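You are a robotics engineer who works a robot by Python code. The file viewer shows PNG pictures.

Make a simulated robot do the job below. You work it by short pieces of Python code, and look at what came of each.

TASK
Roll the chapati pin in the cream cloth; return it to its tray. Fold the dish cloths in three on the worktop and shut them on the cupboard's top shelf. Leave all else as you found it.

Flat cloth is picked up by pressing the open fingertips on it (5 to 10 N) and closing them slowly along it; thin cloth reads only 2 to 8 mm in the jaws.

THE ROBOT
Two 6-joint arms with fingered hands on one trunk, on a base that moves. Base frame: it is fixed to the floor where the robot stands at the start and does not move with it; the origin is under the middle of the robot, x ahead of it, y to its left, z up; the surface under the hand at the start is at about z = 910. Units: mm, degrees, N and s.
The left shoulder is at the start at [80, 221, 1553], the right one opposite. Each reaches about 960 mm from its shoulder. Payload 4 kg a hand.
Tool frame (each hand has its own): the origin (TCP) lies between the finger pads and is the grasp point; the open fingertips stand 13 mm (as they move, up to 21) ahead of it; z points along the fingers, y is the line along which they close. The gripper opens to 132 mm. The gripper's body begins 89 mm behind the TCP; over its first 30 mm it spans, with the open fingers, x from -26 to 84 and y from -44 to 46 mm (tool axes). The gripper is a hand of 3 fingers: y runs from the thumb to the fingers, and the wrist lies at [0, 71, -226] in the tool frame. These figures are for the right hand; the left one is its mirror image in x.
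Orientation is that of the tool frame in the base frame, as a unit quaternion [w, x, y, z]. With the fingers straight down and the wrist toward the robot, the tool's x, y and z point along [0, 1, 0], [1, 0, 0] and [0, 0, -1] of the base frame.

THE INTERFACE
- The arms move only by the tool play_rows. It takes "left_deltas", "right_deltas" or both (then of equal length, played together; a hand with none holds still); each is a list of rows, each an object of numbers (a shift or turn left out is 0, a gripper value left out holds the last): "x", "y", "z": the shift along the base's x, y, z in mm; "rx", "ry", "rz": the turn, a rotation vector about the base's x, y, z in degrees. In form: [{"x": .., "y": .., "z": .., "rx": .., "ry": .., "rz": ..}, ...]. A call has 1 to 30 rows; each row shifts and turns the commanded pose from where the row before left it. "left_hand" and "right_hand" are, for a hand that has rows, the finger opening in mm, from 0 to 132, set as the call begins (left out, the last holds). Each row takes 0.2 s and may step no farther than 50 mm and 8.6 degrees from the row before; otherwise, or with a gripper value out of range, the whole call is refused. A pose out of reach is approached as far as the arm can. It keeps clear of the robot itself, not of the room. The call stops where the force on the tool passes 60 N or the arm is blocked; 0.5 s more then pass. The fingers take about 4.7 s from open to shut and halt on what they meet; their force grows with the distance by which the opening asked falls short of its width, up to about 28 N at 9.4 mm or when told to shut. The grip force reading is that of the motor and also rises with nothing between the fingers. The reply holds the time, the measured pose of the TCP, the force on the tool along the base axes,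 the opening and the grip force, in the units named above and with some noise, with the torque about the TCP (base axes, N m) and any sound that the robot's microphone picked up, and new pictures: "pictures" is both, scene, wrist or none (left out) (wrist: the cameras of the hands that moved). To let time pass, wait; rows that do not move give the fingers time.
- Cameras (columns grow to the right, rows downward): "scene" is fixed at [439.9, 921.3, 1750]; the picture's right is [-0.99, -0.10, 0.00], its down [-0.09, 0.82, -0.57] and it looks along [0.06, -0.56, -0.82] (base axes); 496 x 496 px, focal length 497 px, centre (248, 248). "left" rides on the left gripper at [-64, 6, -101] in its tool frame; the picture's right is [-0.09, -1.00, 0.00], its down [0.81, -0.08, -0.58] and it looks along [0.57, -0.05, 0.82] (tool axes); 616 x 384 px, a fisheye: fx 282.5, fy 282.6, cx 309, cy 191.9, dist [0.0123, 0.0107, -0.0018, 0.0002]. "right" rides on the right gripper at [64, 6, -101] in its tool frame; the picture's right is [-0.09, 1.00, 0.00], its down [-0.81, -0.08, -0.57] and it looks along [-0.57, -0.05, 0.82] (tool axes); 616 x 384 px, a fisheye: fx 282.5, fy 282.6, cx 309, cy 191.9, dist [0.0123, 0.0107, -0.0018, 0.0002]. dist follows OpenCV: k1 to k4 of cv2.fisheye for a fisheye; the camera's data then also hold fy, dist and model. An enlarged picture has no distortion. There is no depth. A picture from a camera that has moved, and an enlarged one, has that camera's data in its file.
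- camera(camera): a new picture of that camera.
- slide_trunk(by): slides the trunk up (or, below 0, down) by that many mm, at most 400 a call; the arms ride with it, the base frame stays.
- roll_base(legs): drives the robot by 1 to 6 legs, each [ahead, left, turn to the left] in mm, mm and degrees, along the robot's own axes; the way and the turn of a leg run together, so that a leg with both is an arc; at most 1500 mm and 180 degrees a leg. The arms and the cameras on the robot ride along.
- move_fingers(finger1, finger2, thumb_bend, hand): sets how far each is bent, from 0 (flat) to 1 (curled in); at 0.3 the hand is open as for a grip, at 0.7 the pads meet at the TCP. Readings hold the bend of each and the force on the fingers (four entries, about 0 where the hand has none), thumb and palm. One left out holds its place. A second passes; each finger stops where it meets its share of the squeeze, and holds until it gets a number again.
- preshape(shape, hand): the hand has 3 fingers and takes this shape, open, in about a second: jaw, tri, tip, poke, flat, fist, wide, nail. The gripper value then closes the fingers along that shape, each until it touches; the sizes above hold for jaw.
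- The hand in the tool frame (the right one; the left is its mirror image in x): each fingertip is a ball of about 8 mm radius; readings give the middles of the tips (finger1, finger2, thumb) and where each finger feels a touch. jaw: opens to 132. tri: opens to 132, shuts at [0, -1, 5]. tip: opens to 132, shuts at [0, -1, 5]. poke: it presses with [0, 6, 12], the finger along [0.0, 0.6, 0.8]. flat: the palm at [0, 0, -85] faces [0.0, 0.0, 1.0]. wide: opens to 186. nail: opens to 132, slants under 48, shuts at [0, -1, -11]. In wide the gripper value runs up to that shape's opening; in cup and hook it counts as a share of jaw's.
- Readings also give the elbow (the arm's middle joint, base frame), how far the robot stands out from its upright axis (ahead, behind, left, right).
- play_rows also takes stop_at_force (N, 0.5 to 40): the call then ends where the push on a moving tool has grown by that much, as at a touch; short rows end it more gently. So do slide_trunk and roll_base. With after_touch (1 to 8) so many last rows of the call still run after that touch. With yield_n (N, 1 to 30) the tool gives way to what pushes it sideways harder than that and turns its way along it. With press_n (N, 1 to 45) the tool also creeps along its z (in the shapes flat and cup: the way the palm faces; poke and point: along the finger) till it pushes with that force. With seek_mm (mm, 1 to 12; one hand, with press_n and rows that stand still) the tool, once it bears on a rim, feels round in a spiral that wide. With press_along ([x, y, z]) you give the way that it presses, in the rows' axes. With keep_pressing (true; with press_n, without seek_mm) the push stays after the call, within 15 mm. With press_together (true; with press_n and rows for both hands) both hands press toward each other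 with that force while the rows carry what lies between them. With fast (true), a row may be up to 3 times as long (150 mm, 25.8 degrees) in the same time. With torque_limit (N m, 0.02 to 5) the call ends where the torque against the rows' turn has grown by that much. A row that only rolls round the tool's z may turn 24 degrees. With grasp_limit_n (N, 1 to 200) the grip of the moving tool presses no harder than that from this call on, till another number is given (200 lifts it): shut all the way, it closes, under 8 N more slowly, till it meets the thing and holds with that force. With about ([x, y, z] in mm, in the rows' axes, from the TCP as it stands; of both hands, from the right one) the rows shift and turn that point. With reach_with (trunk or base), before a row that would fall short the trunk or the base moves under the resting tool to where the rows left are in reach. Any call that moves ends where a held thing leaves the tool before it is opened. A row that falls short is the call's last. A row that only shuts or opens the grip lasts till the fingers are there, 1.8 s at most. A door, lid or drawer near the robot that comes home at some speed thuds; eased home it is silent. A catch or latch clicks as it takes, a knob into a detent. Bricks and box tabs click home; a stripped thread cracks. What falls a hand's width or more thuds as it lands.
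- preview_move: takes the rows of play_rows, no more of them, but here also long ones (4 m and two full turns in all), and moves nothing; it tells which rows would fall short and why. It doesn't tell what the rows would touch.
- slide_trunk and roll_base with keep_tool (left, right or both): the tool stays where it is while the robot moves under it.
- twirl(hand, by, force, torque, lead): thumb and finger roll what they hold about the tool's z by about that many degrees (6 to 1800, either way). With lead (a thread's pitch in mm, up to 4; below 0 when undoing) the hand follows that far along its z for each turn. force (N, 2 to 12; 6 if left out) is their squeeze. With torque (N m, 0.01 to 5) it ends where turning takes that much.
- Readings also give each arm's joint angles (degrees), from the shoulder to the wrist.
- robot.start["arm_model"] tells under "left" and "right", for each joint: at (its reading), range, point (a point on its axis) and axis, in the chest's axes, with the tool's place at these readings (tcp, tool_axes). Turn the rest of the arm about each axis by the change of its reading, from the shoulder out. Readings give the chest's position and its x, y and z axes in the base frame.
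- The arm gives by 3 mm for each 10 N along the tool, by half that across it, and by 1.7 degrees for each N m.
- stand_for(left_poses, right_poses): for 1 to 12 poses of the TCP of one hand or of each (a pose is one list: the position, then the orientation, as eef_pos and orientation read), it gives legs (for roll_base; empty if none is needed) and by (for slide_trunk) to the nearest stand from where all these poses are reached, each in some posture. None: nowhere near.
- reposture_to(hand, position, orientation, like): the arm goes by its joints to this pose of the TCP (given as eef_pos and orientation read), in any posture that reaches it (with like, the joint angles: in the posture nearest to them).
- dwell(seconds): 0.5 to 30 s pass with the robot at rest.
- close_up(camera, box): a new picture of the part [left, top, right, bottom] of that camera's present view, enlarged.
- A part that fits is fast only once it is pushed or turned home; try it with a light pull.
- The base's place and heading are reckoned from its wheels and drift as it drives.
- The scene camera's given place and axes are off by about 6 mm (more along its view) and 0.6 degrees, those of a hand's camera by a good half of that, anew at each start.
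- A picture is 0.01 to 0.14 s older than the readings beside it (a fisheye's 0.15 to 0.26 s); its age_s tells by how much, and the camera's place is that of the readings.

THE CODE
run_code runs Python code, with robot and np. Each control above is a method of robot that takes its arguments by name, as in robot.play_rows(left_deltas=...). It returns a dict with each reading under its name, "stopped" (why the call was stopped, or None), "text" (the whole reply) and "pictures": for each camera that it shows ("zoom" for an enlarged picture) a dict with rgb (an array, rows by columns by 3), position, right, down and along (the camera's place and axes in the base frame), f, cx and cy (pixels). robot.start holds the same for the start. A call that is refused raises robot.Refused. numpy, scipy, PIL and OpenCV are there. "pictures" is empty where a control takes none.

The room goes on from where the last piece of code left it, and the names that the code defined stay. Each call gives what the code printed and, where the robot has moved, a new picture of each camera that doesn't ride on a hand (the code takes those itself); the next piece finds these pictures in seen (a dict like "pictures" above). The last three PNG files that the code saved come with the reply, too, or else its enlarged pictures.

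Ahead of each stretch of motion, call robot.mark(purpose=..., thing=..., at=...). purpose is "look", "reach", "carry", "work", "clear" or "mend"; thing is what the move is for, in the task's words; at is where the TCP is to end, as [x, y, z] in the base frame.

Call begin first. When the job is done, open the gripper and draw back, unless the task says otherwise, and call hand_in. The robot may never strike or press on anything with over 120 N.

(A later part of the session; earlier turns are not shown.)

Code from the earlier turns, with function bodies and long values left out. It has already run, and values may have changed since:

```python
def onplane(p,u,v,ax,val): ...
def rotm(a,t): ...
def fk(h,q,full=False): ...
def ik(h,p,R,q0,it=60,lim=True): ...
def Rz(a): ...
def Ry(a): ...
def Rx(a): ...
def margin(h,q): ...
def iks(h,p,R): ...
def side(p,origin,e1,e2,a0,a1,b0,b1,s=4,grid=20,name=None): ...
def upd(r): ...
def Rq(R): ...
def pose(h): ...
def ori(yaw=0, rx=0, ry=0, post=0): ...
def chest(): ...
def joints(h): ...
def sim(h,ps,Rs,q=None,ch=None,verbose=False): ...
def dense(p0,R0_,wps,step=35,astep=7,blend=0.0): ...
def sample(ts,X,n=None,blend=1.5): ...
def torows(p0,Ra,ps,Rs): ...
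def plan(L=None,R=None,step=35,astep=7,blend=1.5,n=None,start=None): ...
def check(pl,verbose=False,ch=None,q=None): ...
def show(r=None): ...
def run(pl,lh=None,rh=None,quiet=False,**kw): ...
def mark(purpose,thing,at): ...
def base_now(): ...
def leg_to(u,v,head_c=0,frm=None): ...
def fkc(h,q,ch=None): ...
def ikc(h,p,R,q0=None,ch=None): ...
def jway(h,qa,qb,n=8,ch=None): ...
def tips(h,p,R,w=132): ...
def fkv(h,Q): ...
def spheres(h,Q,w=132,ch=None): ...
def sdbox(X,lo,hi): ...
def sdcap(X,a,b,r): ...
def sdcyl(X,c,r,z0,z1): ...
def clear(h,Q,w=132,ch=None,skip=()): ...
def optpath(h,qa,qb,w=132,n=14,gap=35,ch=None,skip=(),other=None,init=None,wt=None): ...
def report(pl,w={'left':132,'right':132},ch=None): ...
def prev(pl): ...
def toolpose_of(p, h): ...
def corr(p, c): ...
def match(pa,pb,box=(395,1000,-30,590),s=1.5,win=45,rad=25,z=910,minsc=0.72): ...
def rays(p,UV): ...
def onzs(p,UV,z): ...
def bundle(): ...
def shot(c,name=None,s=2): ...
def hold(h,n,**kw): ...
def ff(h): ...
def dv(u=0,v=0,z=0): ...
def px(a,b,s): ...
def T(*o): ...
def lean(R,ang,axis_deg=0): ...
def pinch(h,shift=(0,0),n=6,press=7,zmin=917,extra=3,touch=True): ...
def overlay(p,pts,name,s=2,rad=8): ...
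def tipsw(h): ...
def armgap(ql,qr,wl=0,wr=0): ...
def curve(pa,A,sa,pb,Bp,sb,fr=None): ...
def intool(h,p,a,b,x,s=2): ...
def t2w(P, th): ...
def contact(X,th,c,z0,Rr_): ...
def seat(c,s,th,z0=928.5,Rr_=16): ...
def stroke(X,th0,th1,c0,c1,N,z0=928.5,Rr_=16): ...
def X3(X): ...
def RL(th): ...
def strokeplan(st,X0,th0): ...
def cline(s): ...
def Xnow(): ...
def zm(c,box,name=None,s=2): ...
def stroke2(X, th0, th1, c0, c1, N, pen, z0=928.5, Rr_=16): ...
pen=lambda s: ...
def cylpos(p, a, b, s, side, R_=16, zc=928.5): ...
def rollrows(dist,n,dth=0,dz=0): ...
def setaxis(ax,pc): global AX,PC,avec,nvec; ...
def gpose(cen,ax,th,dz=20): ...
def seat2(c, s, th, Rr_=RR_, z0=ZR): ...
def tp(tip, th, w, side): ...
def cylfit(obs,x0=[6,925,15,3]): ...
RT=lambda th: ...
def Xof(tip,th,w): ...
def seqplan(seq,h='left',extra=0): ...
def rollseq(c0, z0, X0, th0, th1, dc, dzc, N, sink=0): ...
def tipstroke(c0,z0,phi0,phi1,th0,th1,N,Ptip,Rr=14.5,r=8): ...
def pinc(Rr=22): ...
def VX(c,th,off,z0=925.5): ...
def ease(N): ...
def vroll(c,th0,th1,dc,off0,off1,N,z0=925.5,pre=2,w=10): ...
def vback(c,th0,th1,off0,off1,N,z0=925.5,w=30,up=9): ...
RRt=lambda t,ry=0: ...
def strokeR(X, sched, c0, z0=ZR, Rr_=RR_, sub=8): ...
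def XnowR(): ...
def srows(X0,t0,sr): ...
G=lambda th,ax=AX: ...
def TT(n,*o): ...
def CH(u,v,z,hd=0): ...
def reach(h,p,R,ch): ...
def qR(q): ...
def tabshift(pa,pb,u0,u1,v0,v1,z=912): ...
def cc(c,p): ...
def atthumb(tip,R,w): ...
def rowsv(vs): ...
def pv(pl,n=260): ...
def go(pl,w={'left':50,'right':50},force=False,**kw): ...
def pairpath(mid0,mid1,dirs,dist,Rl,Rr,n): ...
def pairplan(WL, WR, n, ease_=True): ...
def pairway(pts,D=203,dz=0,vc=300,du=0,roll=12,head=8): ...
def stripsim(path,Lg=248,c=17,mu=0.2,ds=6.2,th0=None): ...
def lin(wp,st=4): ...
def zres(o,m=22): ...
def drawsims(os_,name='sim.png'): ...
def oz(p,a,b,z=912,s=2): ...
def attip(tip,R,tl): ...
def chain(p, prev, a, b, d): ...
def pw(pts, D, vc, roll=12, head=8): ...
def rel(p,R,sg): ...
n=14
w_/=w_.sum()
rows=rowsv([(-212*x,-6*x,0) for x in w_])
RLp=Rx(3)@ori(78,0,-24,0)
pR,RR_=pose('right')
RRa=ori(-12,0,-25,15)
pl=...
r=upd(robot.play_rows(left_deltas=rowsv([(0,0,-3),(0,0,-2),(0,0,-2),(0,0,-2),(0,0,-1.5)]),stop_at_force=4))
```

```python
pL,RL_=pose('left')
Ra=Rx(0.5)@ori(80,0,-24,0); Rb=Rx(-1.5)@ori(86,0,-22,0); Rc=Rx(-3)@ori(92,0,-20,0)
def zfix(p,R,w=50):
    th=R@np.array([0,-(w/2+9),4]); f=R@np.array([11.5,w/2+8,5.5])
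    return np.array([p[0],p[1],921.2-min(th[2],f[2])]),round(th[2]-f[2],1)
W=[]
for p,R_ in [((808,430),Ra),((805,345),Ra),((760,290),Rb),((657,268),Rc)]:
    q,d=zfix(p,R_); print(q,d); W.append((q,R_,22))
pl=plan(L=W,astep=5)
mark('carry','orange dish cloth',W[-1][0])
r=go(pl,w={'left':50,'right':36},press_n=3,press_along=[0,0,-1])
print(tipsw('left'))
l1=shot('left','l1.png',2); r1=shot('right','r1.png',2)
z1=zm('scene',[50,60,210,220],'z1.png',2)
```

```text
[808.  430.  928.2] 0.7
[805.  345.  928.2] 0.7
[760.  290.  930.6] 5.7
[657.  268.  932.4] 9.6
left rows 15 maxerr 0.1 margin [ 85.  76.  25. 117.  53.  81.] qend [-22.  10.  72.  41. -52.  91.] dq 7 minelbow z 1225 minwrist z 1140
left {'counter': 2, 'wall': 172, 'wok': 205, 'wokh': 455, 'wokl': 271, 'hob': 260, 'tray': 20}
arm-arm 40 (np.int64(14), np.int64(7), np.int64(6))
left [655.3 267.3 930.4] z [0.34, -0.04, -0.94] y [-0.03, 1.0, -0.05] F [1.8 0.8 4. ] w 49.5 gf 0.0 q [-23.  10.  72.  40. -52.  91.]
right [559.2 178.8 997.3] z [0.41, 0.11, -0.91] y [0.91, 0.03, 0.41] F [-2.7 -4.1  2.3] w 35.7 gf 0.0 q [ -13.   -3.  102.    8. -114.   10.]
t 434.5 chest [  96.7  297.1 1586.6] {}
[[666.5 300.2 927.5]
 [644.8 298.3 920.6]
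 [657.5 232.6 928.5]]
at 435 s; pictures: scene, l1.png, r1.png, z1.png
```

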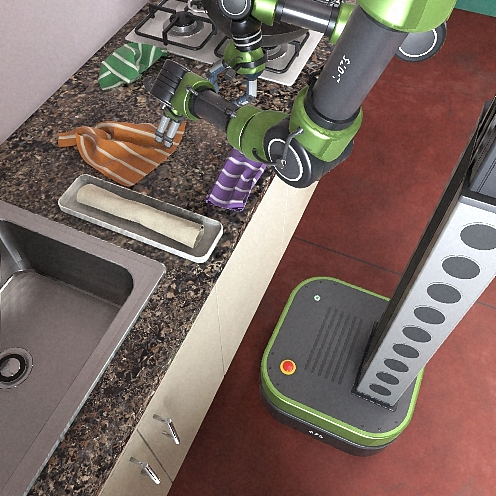

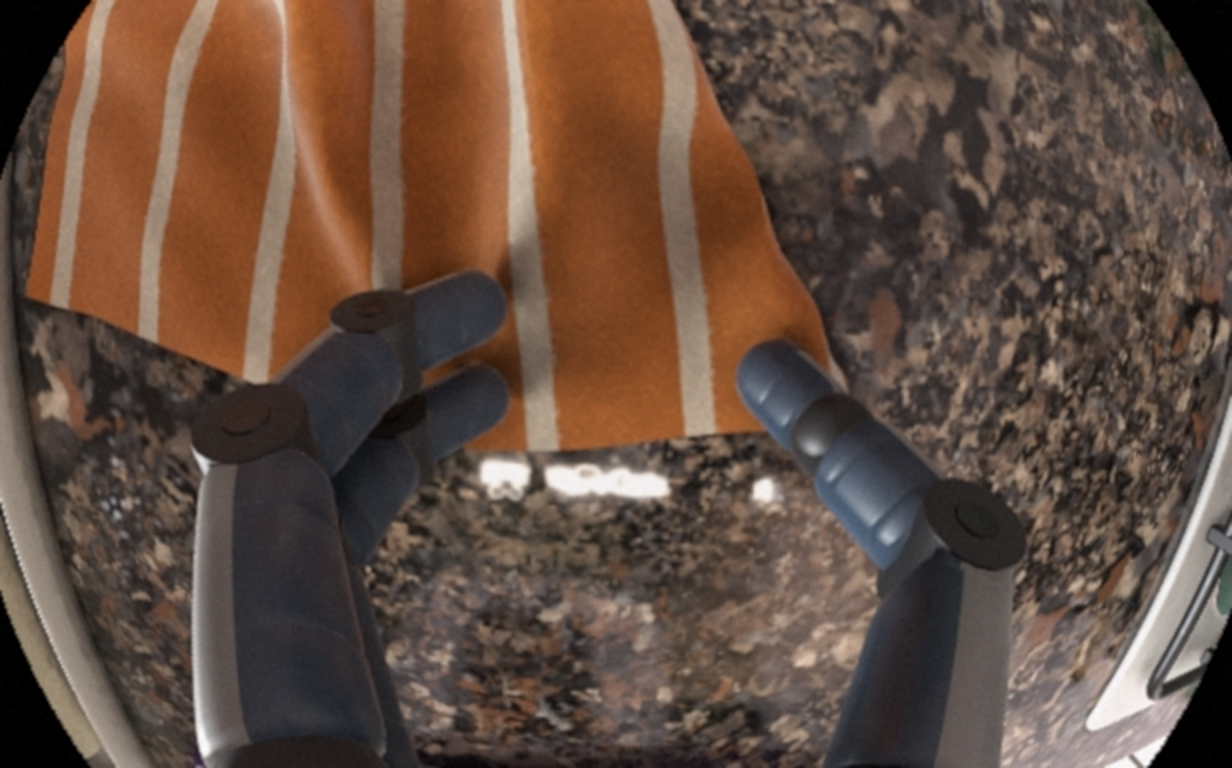

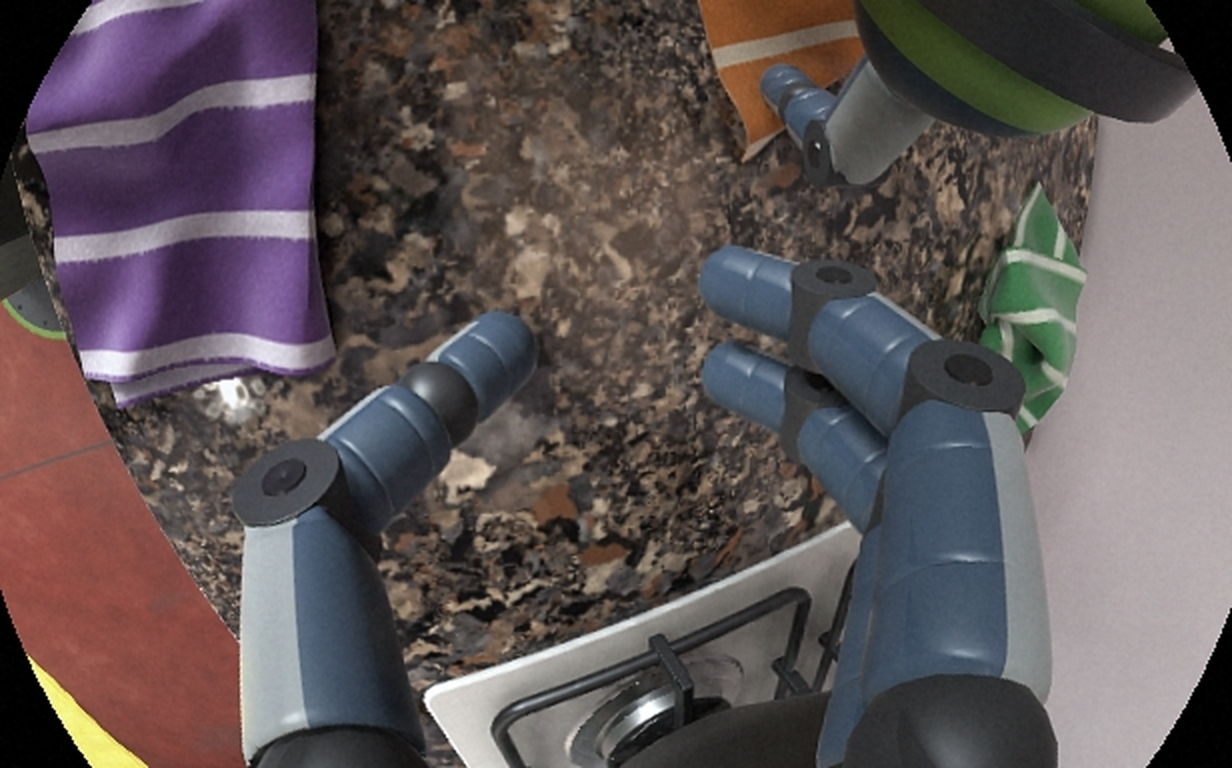

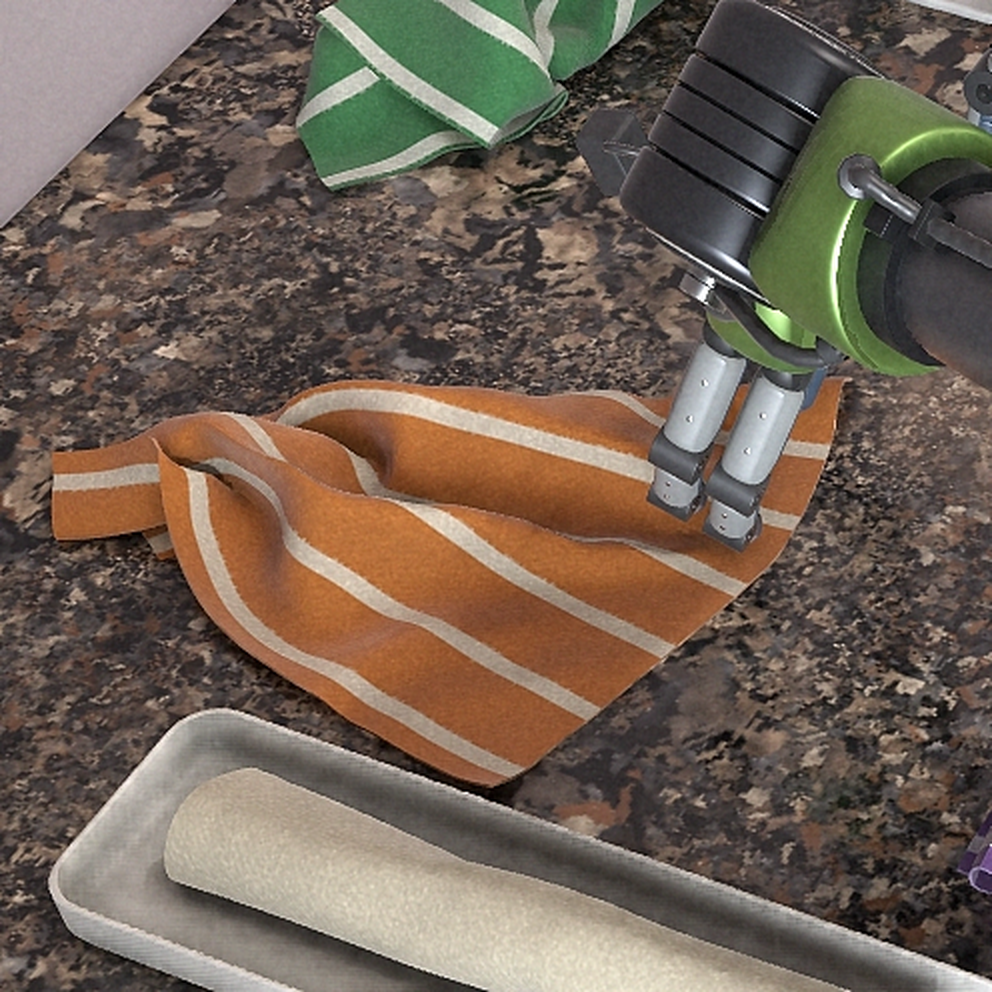

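```python
za=zm('scene',[170,110,200,140],'za.png',2)
zr=zm('right',[340,0,420,90],'zr.png',2)
zb=zm('scene',[115,170,150,200],'zb.png',2)
TT('A',(z1,845,379,2),(r1,744,161,2))
TT('B',(z1,497,786,2),(l1,27,295,2))
TT('S1',(z1,517,776,2),(l1,60,306,2))
TT('S2',(z1,595,715,2),(l1,148,341,2))
TT('S3',(z1,672,651,2),(l1,256,379,2))
TT('S6',(z1,826,451,2),(l1,700,434,2))
TT('S5',(z1,794,521,2),(l1,543,450,2))
```

```text
A [650.  203.7 914.1] [0.1 0.1]
B [660.6 447.6 918.7] [1.9 1.9]
S1 [658.  437.1 914. ] [0.4 0.4]
S2 [648.9 399.1 912.4] [0.5 0.5]
S3 [640.3 360.2 912.3] [1.4 1.4]
S6 [637.7 242.4 913.2] [0. 0.]
S5 [630.3 281.8 913.4] [0. 0.]
at 435 s; pictures: za.png, zr.png, zb.png
```

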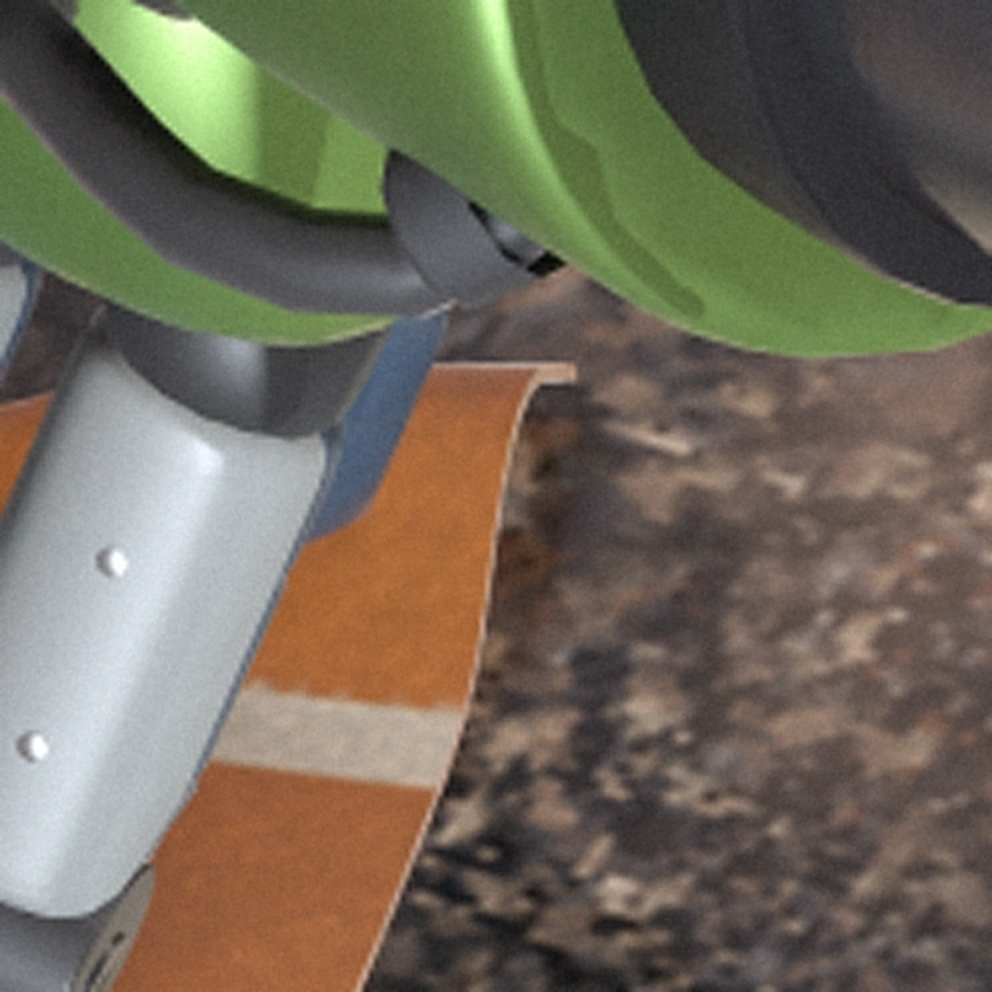

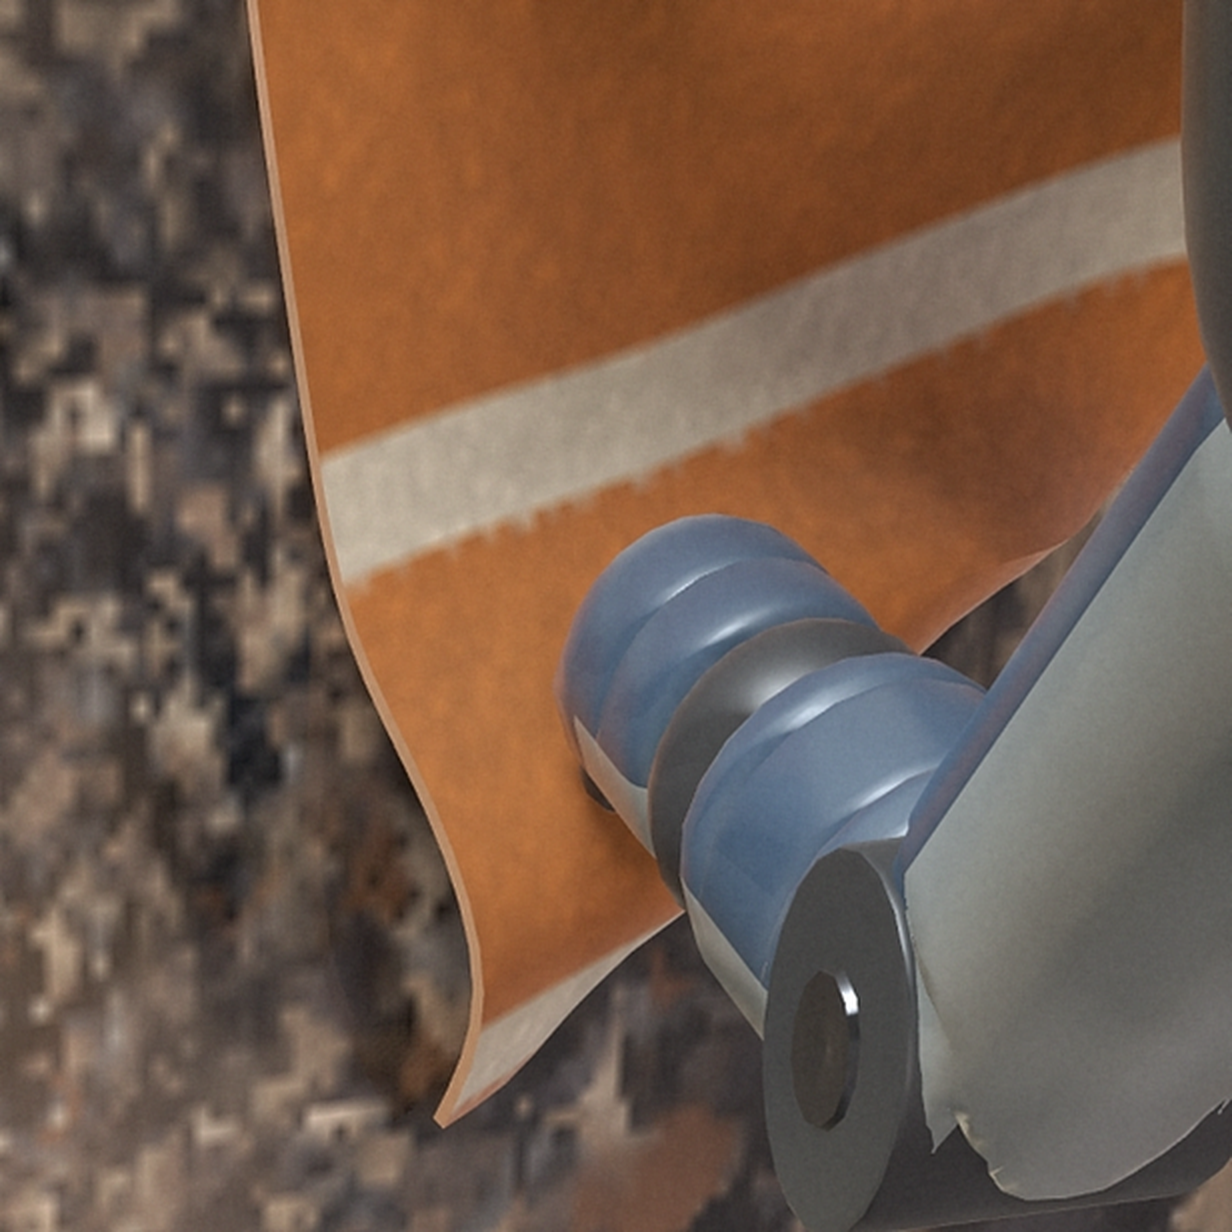

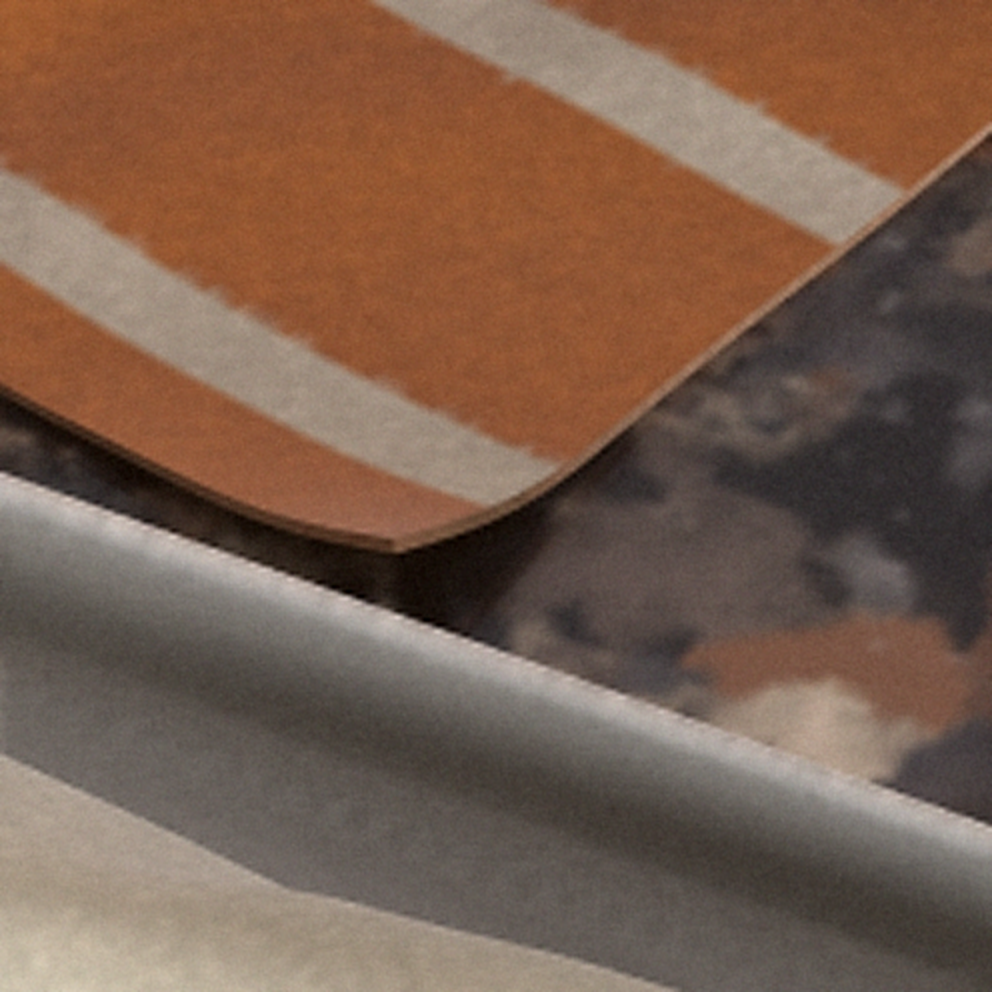

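```python
pL,RL_=pose('left')
RLw=ori(14,0,-44,-14)
pLw=atthumb(np.array([600,385,955.]),RLw,36)
RRa=ori(0,0,-4,17)
pA=atthumb(np.array([634,217,920.8]),RRa,24); print(pA)
print(reach('right',pA,RRa,CH(96.5,297.4,1586.6)))
pl=plan(L=[(pL+[0,4,35],RL_,12),(np.array([630,350,990.]),ori(50,0,-32,-6),25),(pLw,RLw,20)],
        R=[(np.array([570,180,995.]),ori(-10,0,-26,15),4),(np.array([620,200,975.]),ori(-5,0,-16,16),12),(pA+[0,0,14],RRa,10)],astep=8)
mark('reach','orange dish cloth, right corner',pA)
r=go(pl,w={'left':50,'right':30})
l1=shot('left','l1.png',2); r1=shot('right','r1.png',2)
```

```text
[653.8 223.  926.2]
[array([ -17.,   35.,   36.,    0., -107.,    0.])]
left rows 17 maxerr 0.1 margin [ 84.  62.  51. 124.  26.  78.] qend [-14.  -4.  96.   9. -87.  10.] dq 7 minelbow z 1210 minwrist z 1142
right rows 17 maxerr 10.1 margin [ 90.  64.  40. 156.   0. 162.] qend [ -17.   33.   42.    0. -111.    0.] dq 7 minelbow z 1210 minwrist z 1170
left {'counter': 4, 'wall': 316, 'wok': 204, 'wokh': 453, 'wokl': 273, 'hob': 260, 'tray': 70}
right {'counter': 15, 'wall': 239, 'wok': 121, 'wokh': 302, 'wokl': 216, 'hob': 203, 'tray': 187}
arm-arm 9 (np.int64(6), np.int64(5), np.int64(6))
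['right hand would fall short: row 8, 10, 13 (row 8: joint 5 at its end (1 is at the shoulder); short by 9.0 mm and 2.0 degrees; another posture of the arm reaches the last pose; with reach_with the robot looks for a place from which the rows are in reach)']
NOT RUN
at 435 s; pictures: scene, l1.png, r1.png
```

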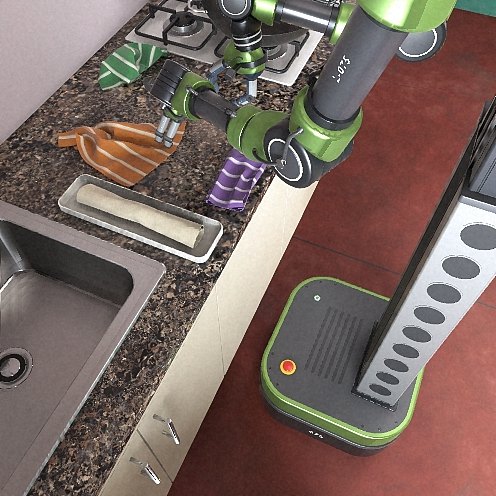

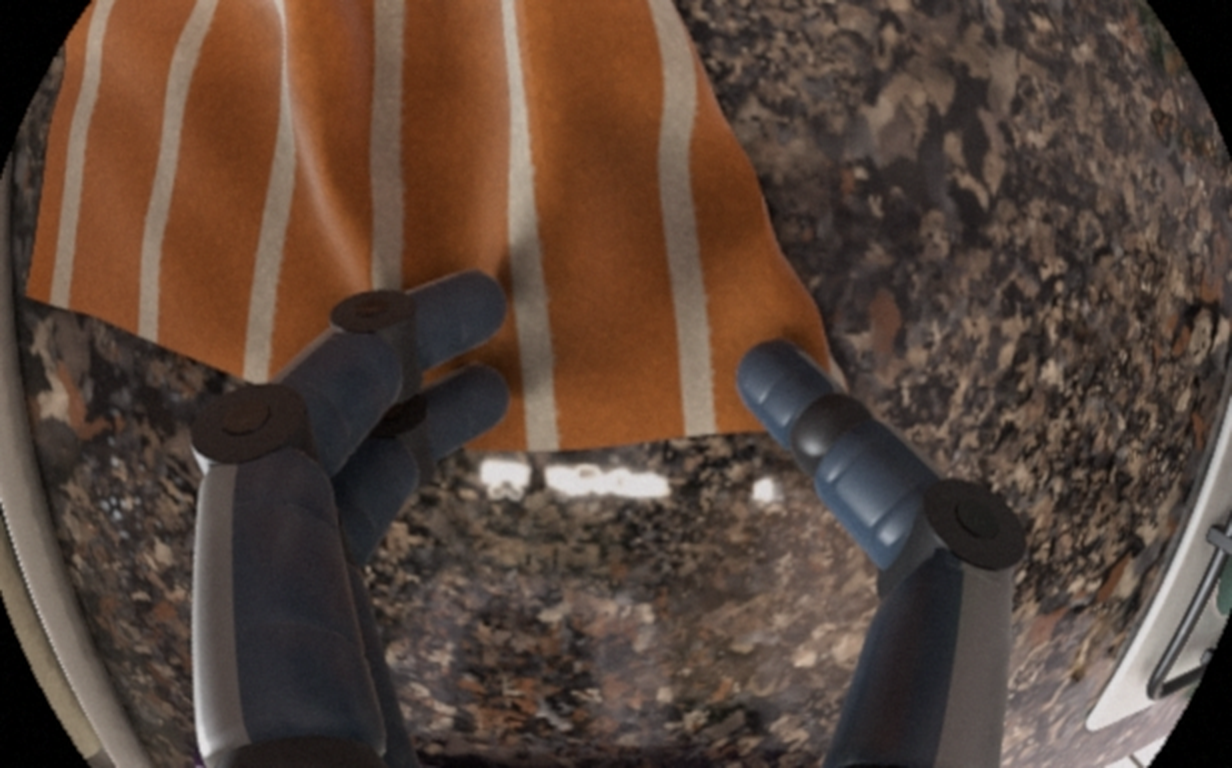

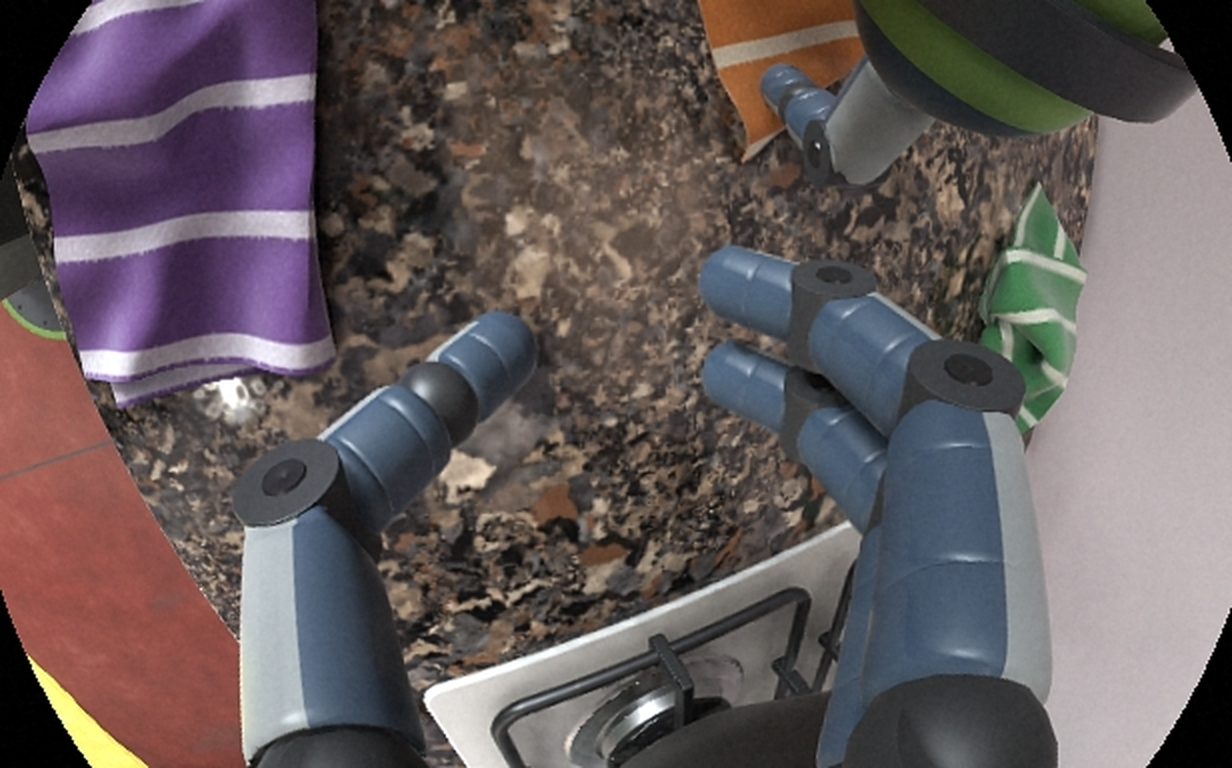

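```python
pl=plan(L=[(pL+[0,12,32],RL_,14),(np.array([632,362,985.]),ori(52,0,-32,-6),28),(pLw+[0,12,0],RLw,14)],
        R=[(np.array([562,165,972.]),ori(-10,0,-27,15),5),(np.array([610,185,955.]),ori(-6,0,-20,16),11),(np.array([642,212,944.]),ori(-2,0,-10,17),9),(pA+[0,0,11],RRa,7)],astep=8)
mark('reach','orange dish cloth, right corner',pA)
r=go(pl,w={'left':50,'right':30})
l1=shot('left','l1.png',2); r1=shot('right','r1.png',2)
zr=zm('right',[220,90,400,270],'zr.png',2)
print(tipsw('right'))
```

```text
left rows 20 maxerr 0.2 margin [ 84.  62.  50. 124.  26.  79.] qend [-12.  -4.  97.   9. -88.   9.] dq 6 minelbow z 1210 minwrist z 1141
right rows 20 maxerr 0.1 margin [ 90.  63.  39. 156.   1. 162.] qend [ -17.   34.   41.    0. -110.    0.] dq 7 minelbow z 1210 minwrist z 1167
left {'counter': 3, 'wall': 316, 'wok': 205, 'wokh': 454, 'wokl': 277, 'hob': 260, 'tray': 58}
right {'counter': 12, 'wall': 239, 'wok': 105, 'wokh': 296, 'wokl': 207, 'hob': 178, 'tray': 185}
arm-arm 35 (np.int64(0), np.int64(7), np.int64(6))
left [617.5 400.3 974.5] z [0.67, -0.16, -0.72] y [0.74, 0.07, 0.67] F [ 1.1  1.4 -2.9] w 49.5 gf 0.2 q [-13.  -5.  97.   9. -88.   9.]
right [653.4 223.  937.2] z [0.07, 0.02, -1.0] y [0.95, 0.29, 0.07] F [-3.6 -4.   4.3] w 35.7 gf 0.0 q [ -17.   32.   44.   -0. -112.    0.]
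t 439.0 chest [  97.7  298.  1586.6] {}
[[673.8 241.6 933.6]
 [682.  219.8 933.9]
 [627.6 214.8 930.3]]
at 439 s; pictures: scene, l1.png, r1.png, zr.png
```

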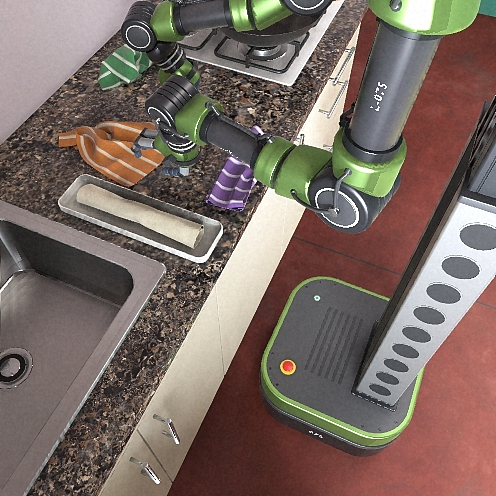

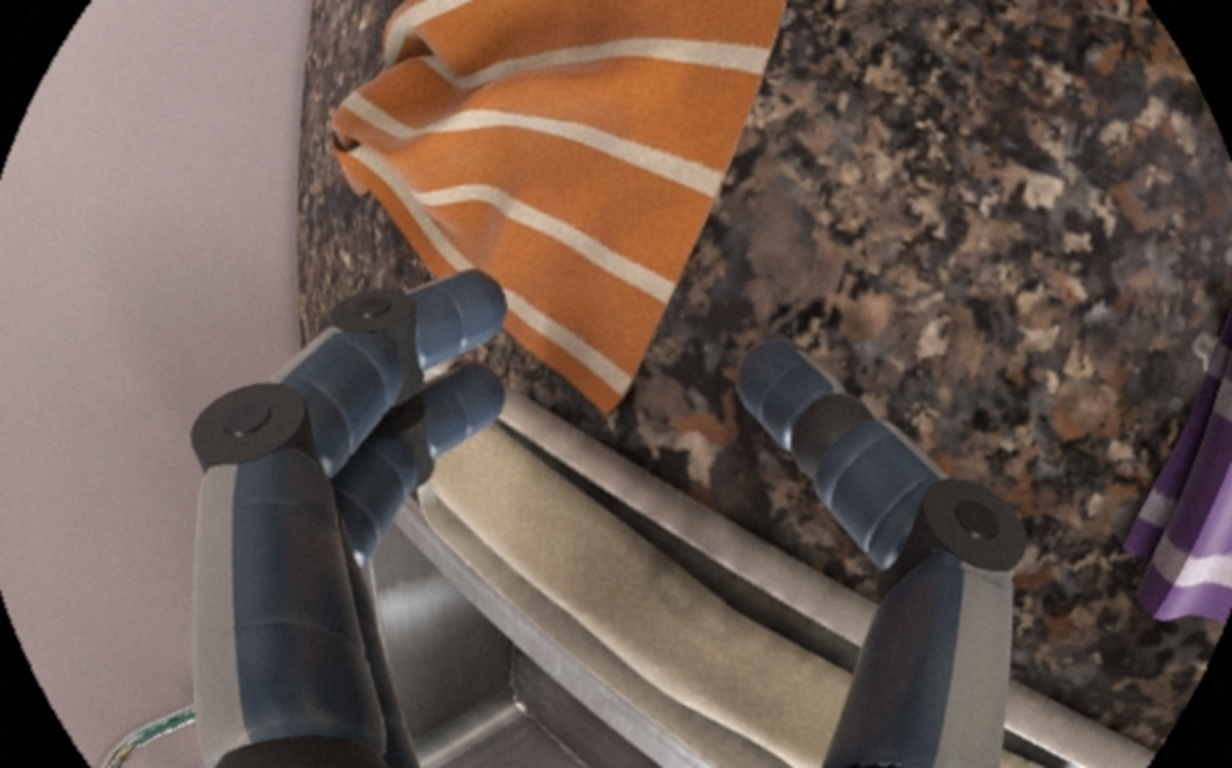

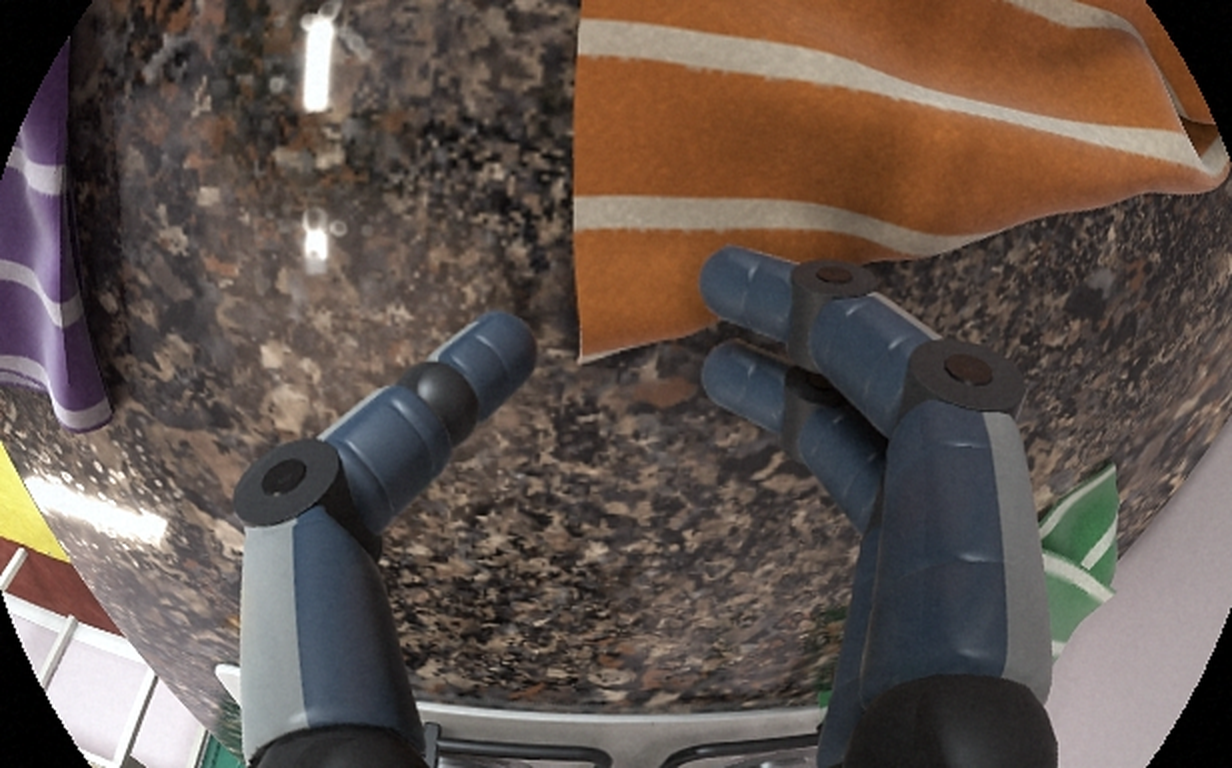

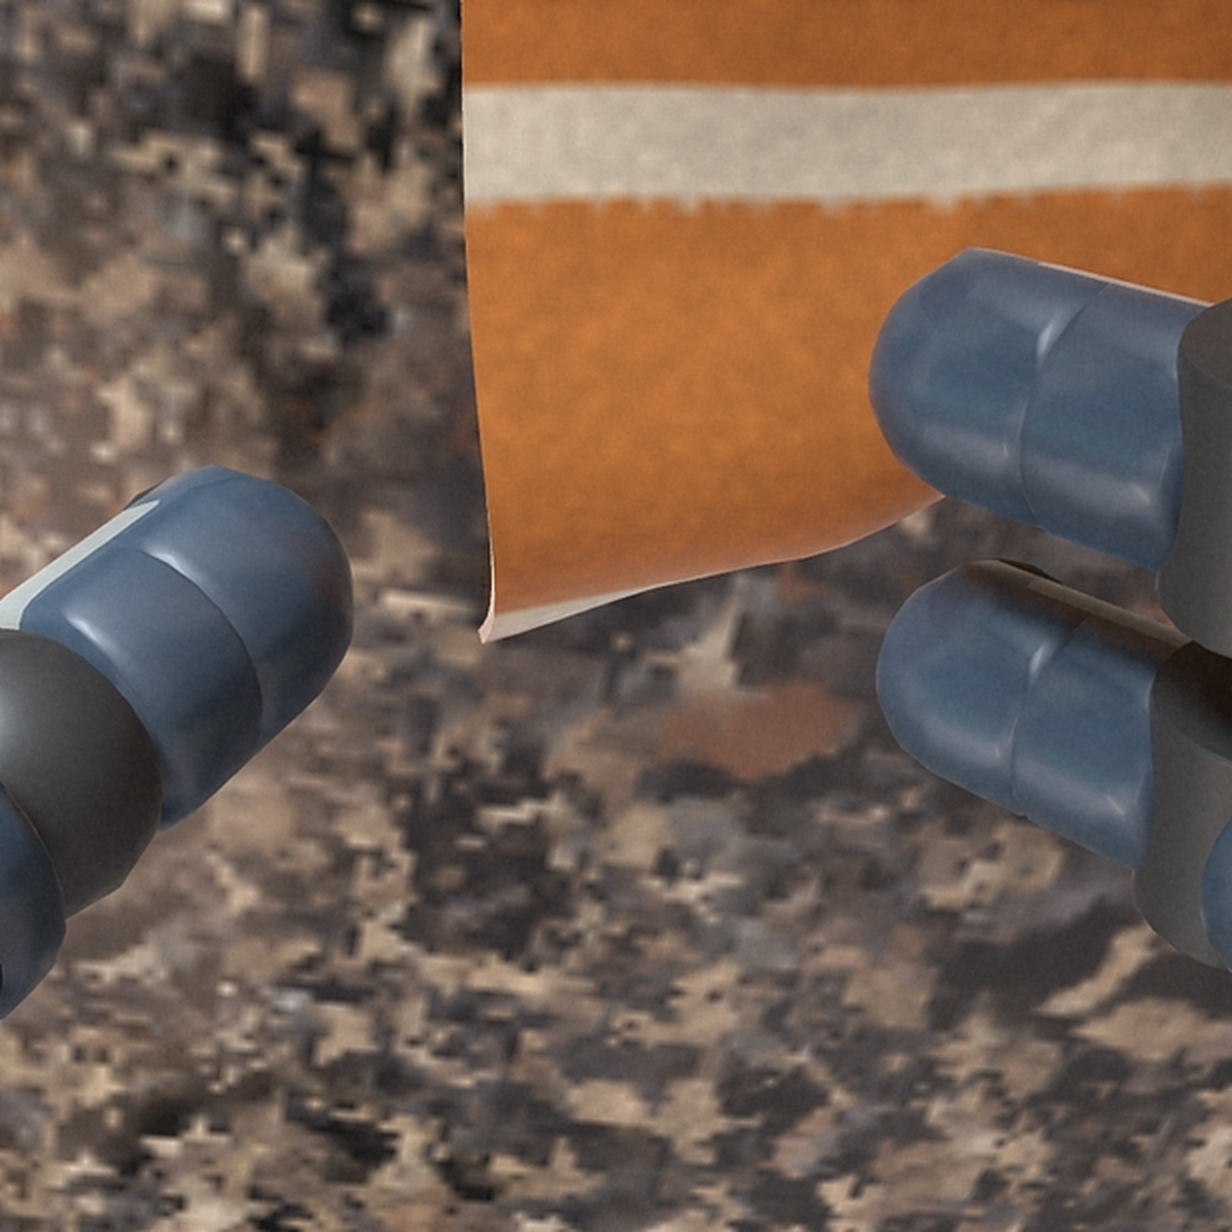

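```python
ps=shot('scene','s.png',2)
pr=shot('right','r.png',2)
pl_=shot('left','l.png',2)
```

```text
at 439 s; pictures: s.png, r.png, l.png
```

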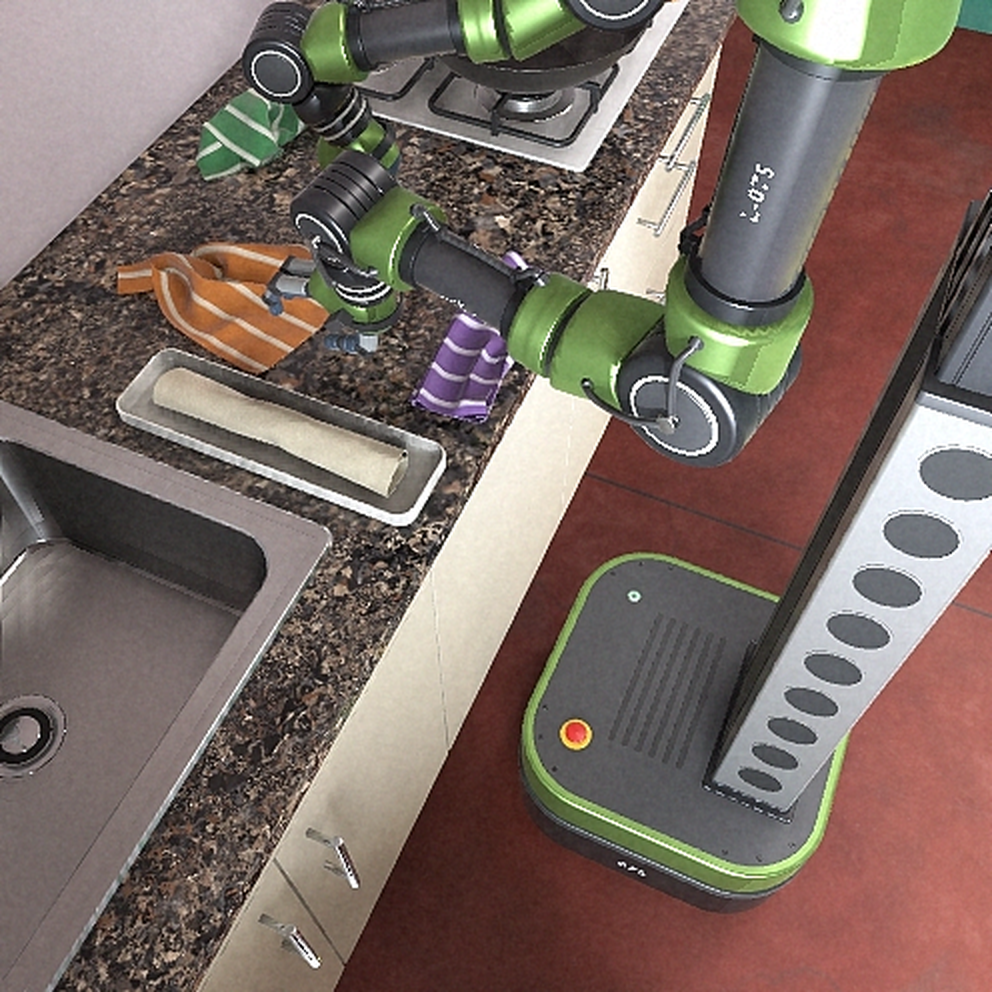

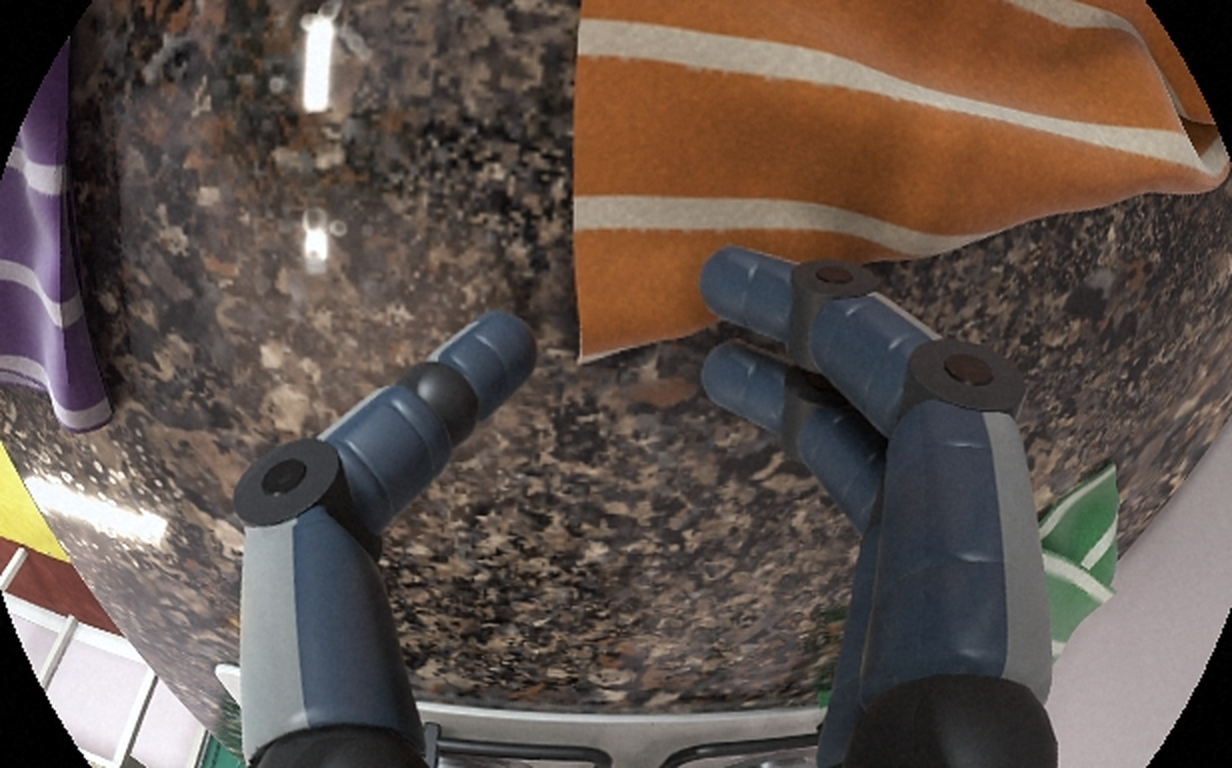

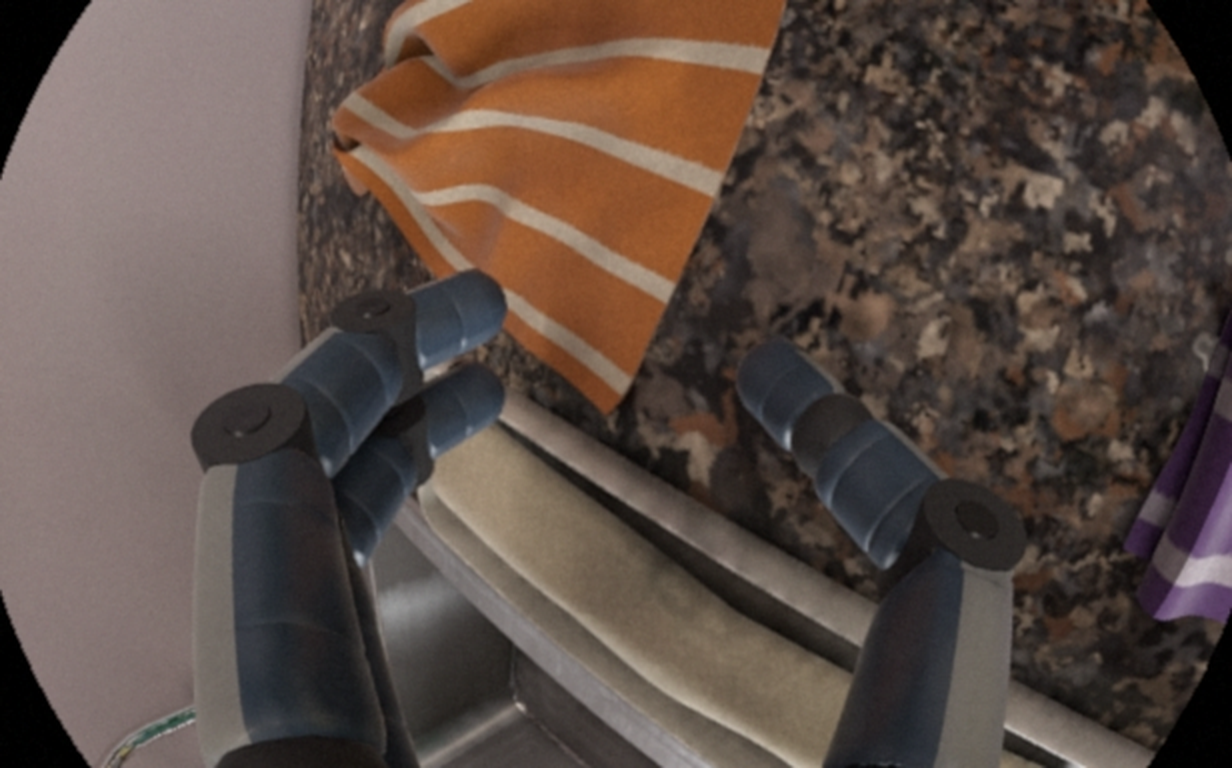

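```python
for n,(a,b) in dict(A=(581,361),S6=(575,212),S5=(578,37),side1=(650,343),side2=(720,322),side3=(900,260),side4=(1030,222)).items():
    print(n,oz(pr,a,b,914),oz(pr,a,b,919))
print(tipsw('right'));show()
z=zm('right',[230,90,410,230],'z1.png',2)
```

```text
A [648. 204. 914.] [648. 207. 919.]
S6 [640. 243. 914.] [639. 245. 919.]
S5 [633. 283. 914.] [633. 283. 919.]
side1 [665. 212. 914.] [664. 215. 919.]
side2 [682. 221. 914.] [680. 224. 919.]
side3 [726. 250. 914.] [722. 251. 919.]
side4 [766. 273. 914.] [760. 273. 919.]
[[673.8 241.6 933.6]
 [682.  219.8 933.9]
 [627.6 214.8 930.3]]
left [617.5 400.3 974.5] z [0.67, -0.16, -0.72] y [0.74, 0.07, 0.67] F [ 1.1  1.4 -2.9] w 49.5 gf 0.2 q [-13.  -5.  97.   9. -88.   9.]
right [653.4 223.  937.2] z [0.07, 0.02, -1.0] y [0.95, 0.29, 0.07] F [-3.6 -4.   4.3] w 35.7 gf 0.0 q [ -17.   32.   44.   -0. -112.    0.]
t 439.0 chest [  97.7  298.  1586.6] {}
at 439 s; pictures: z1.png
```

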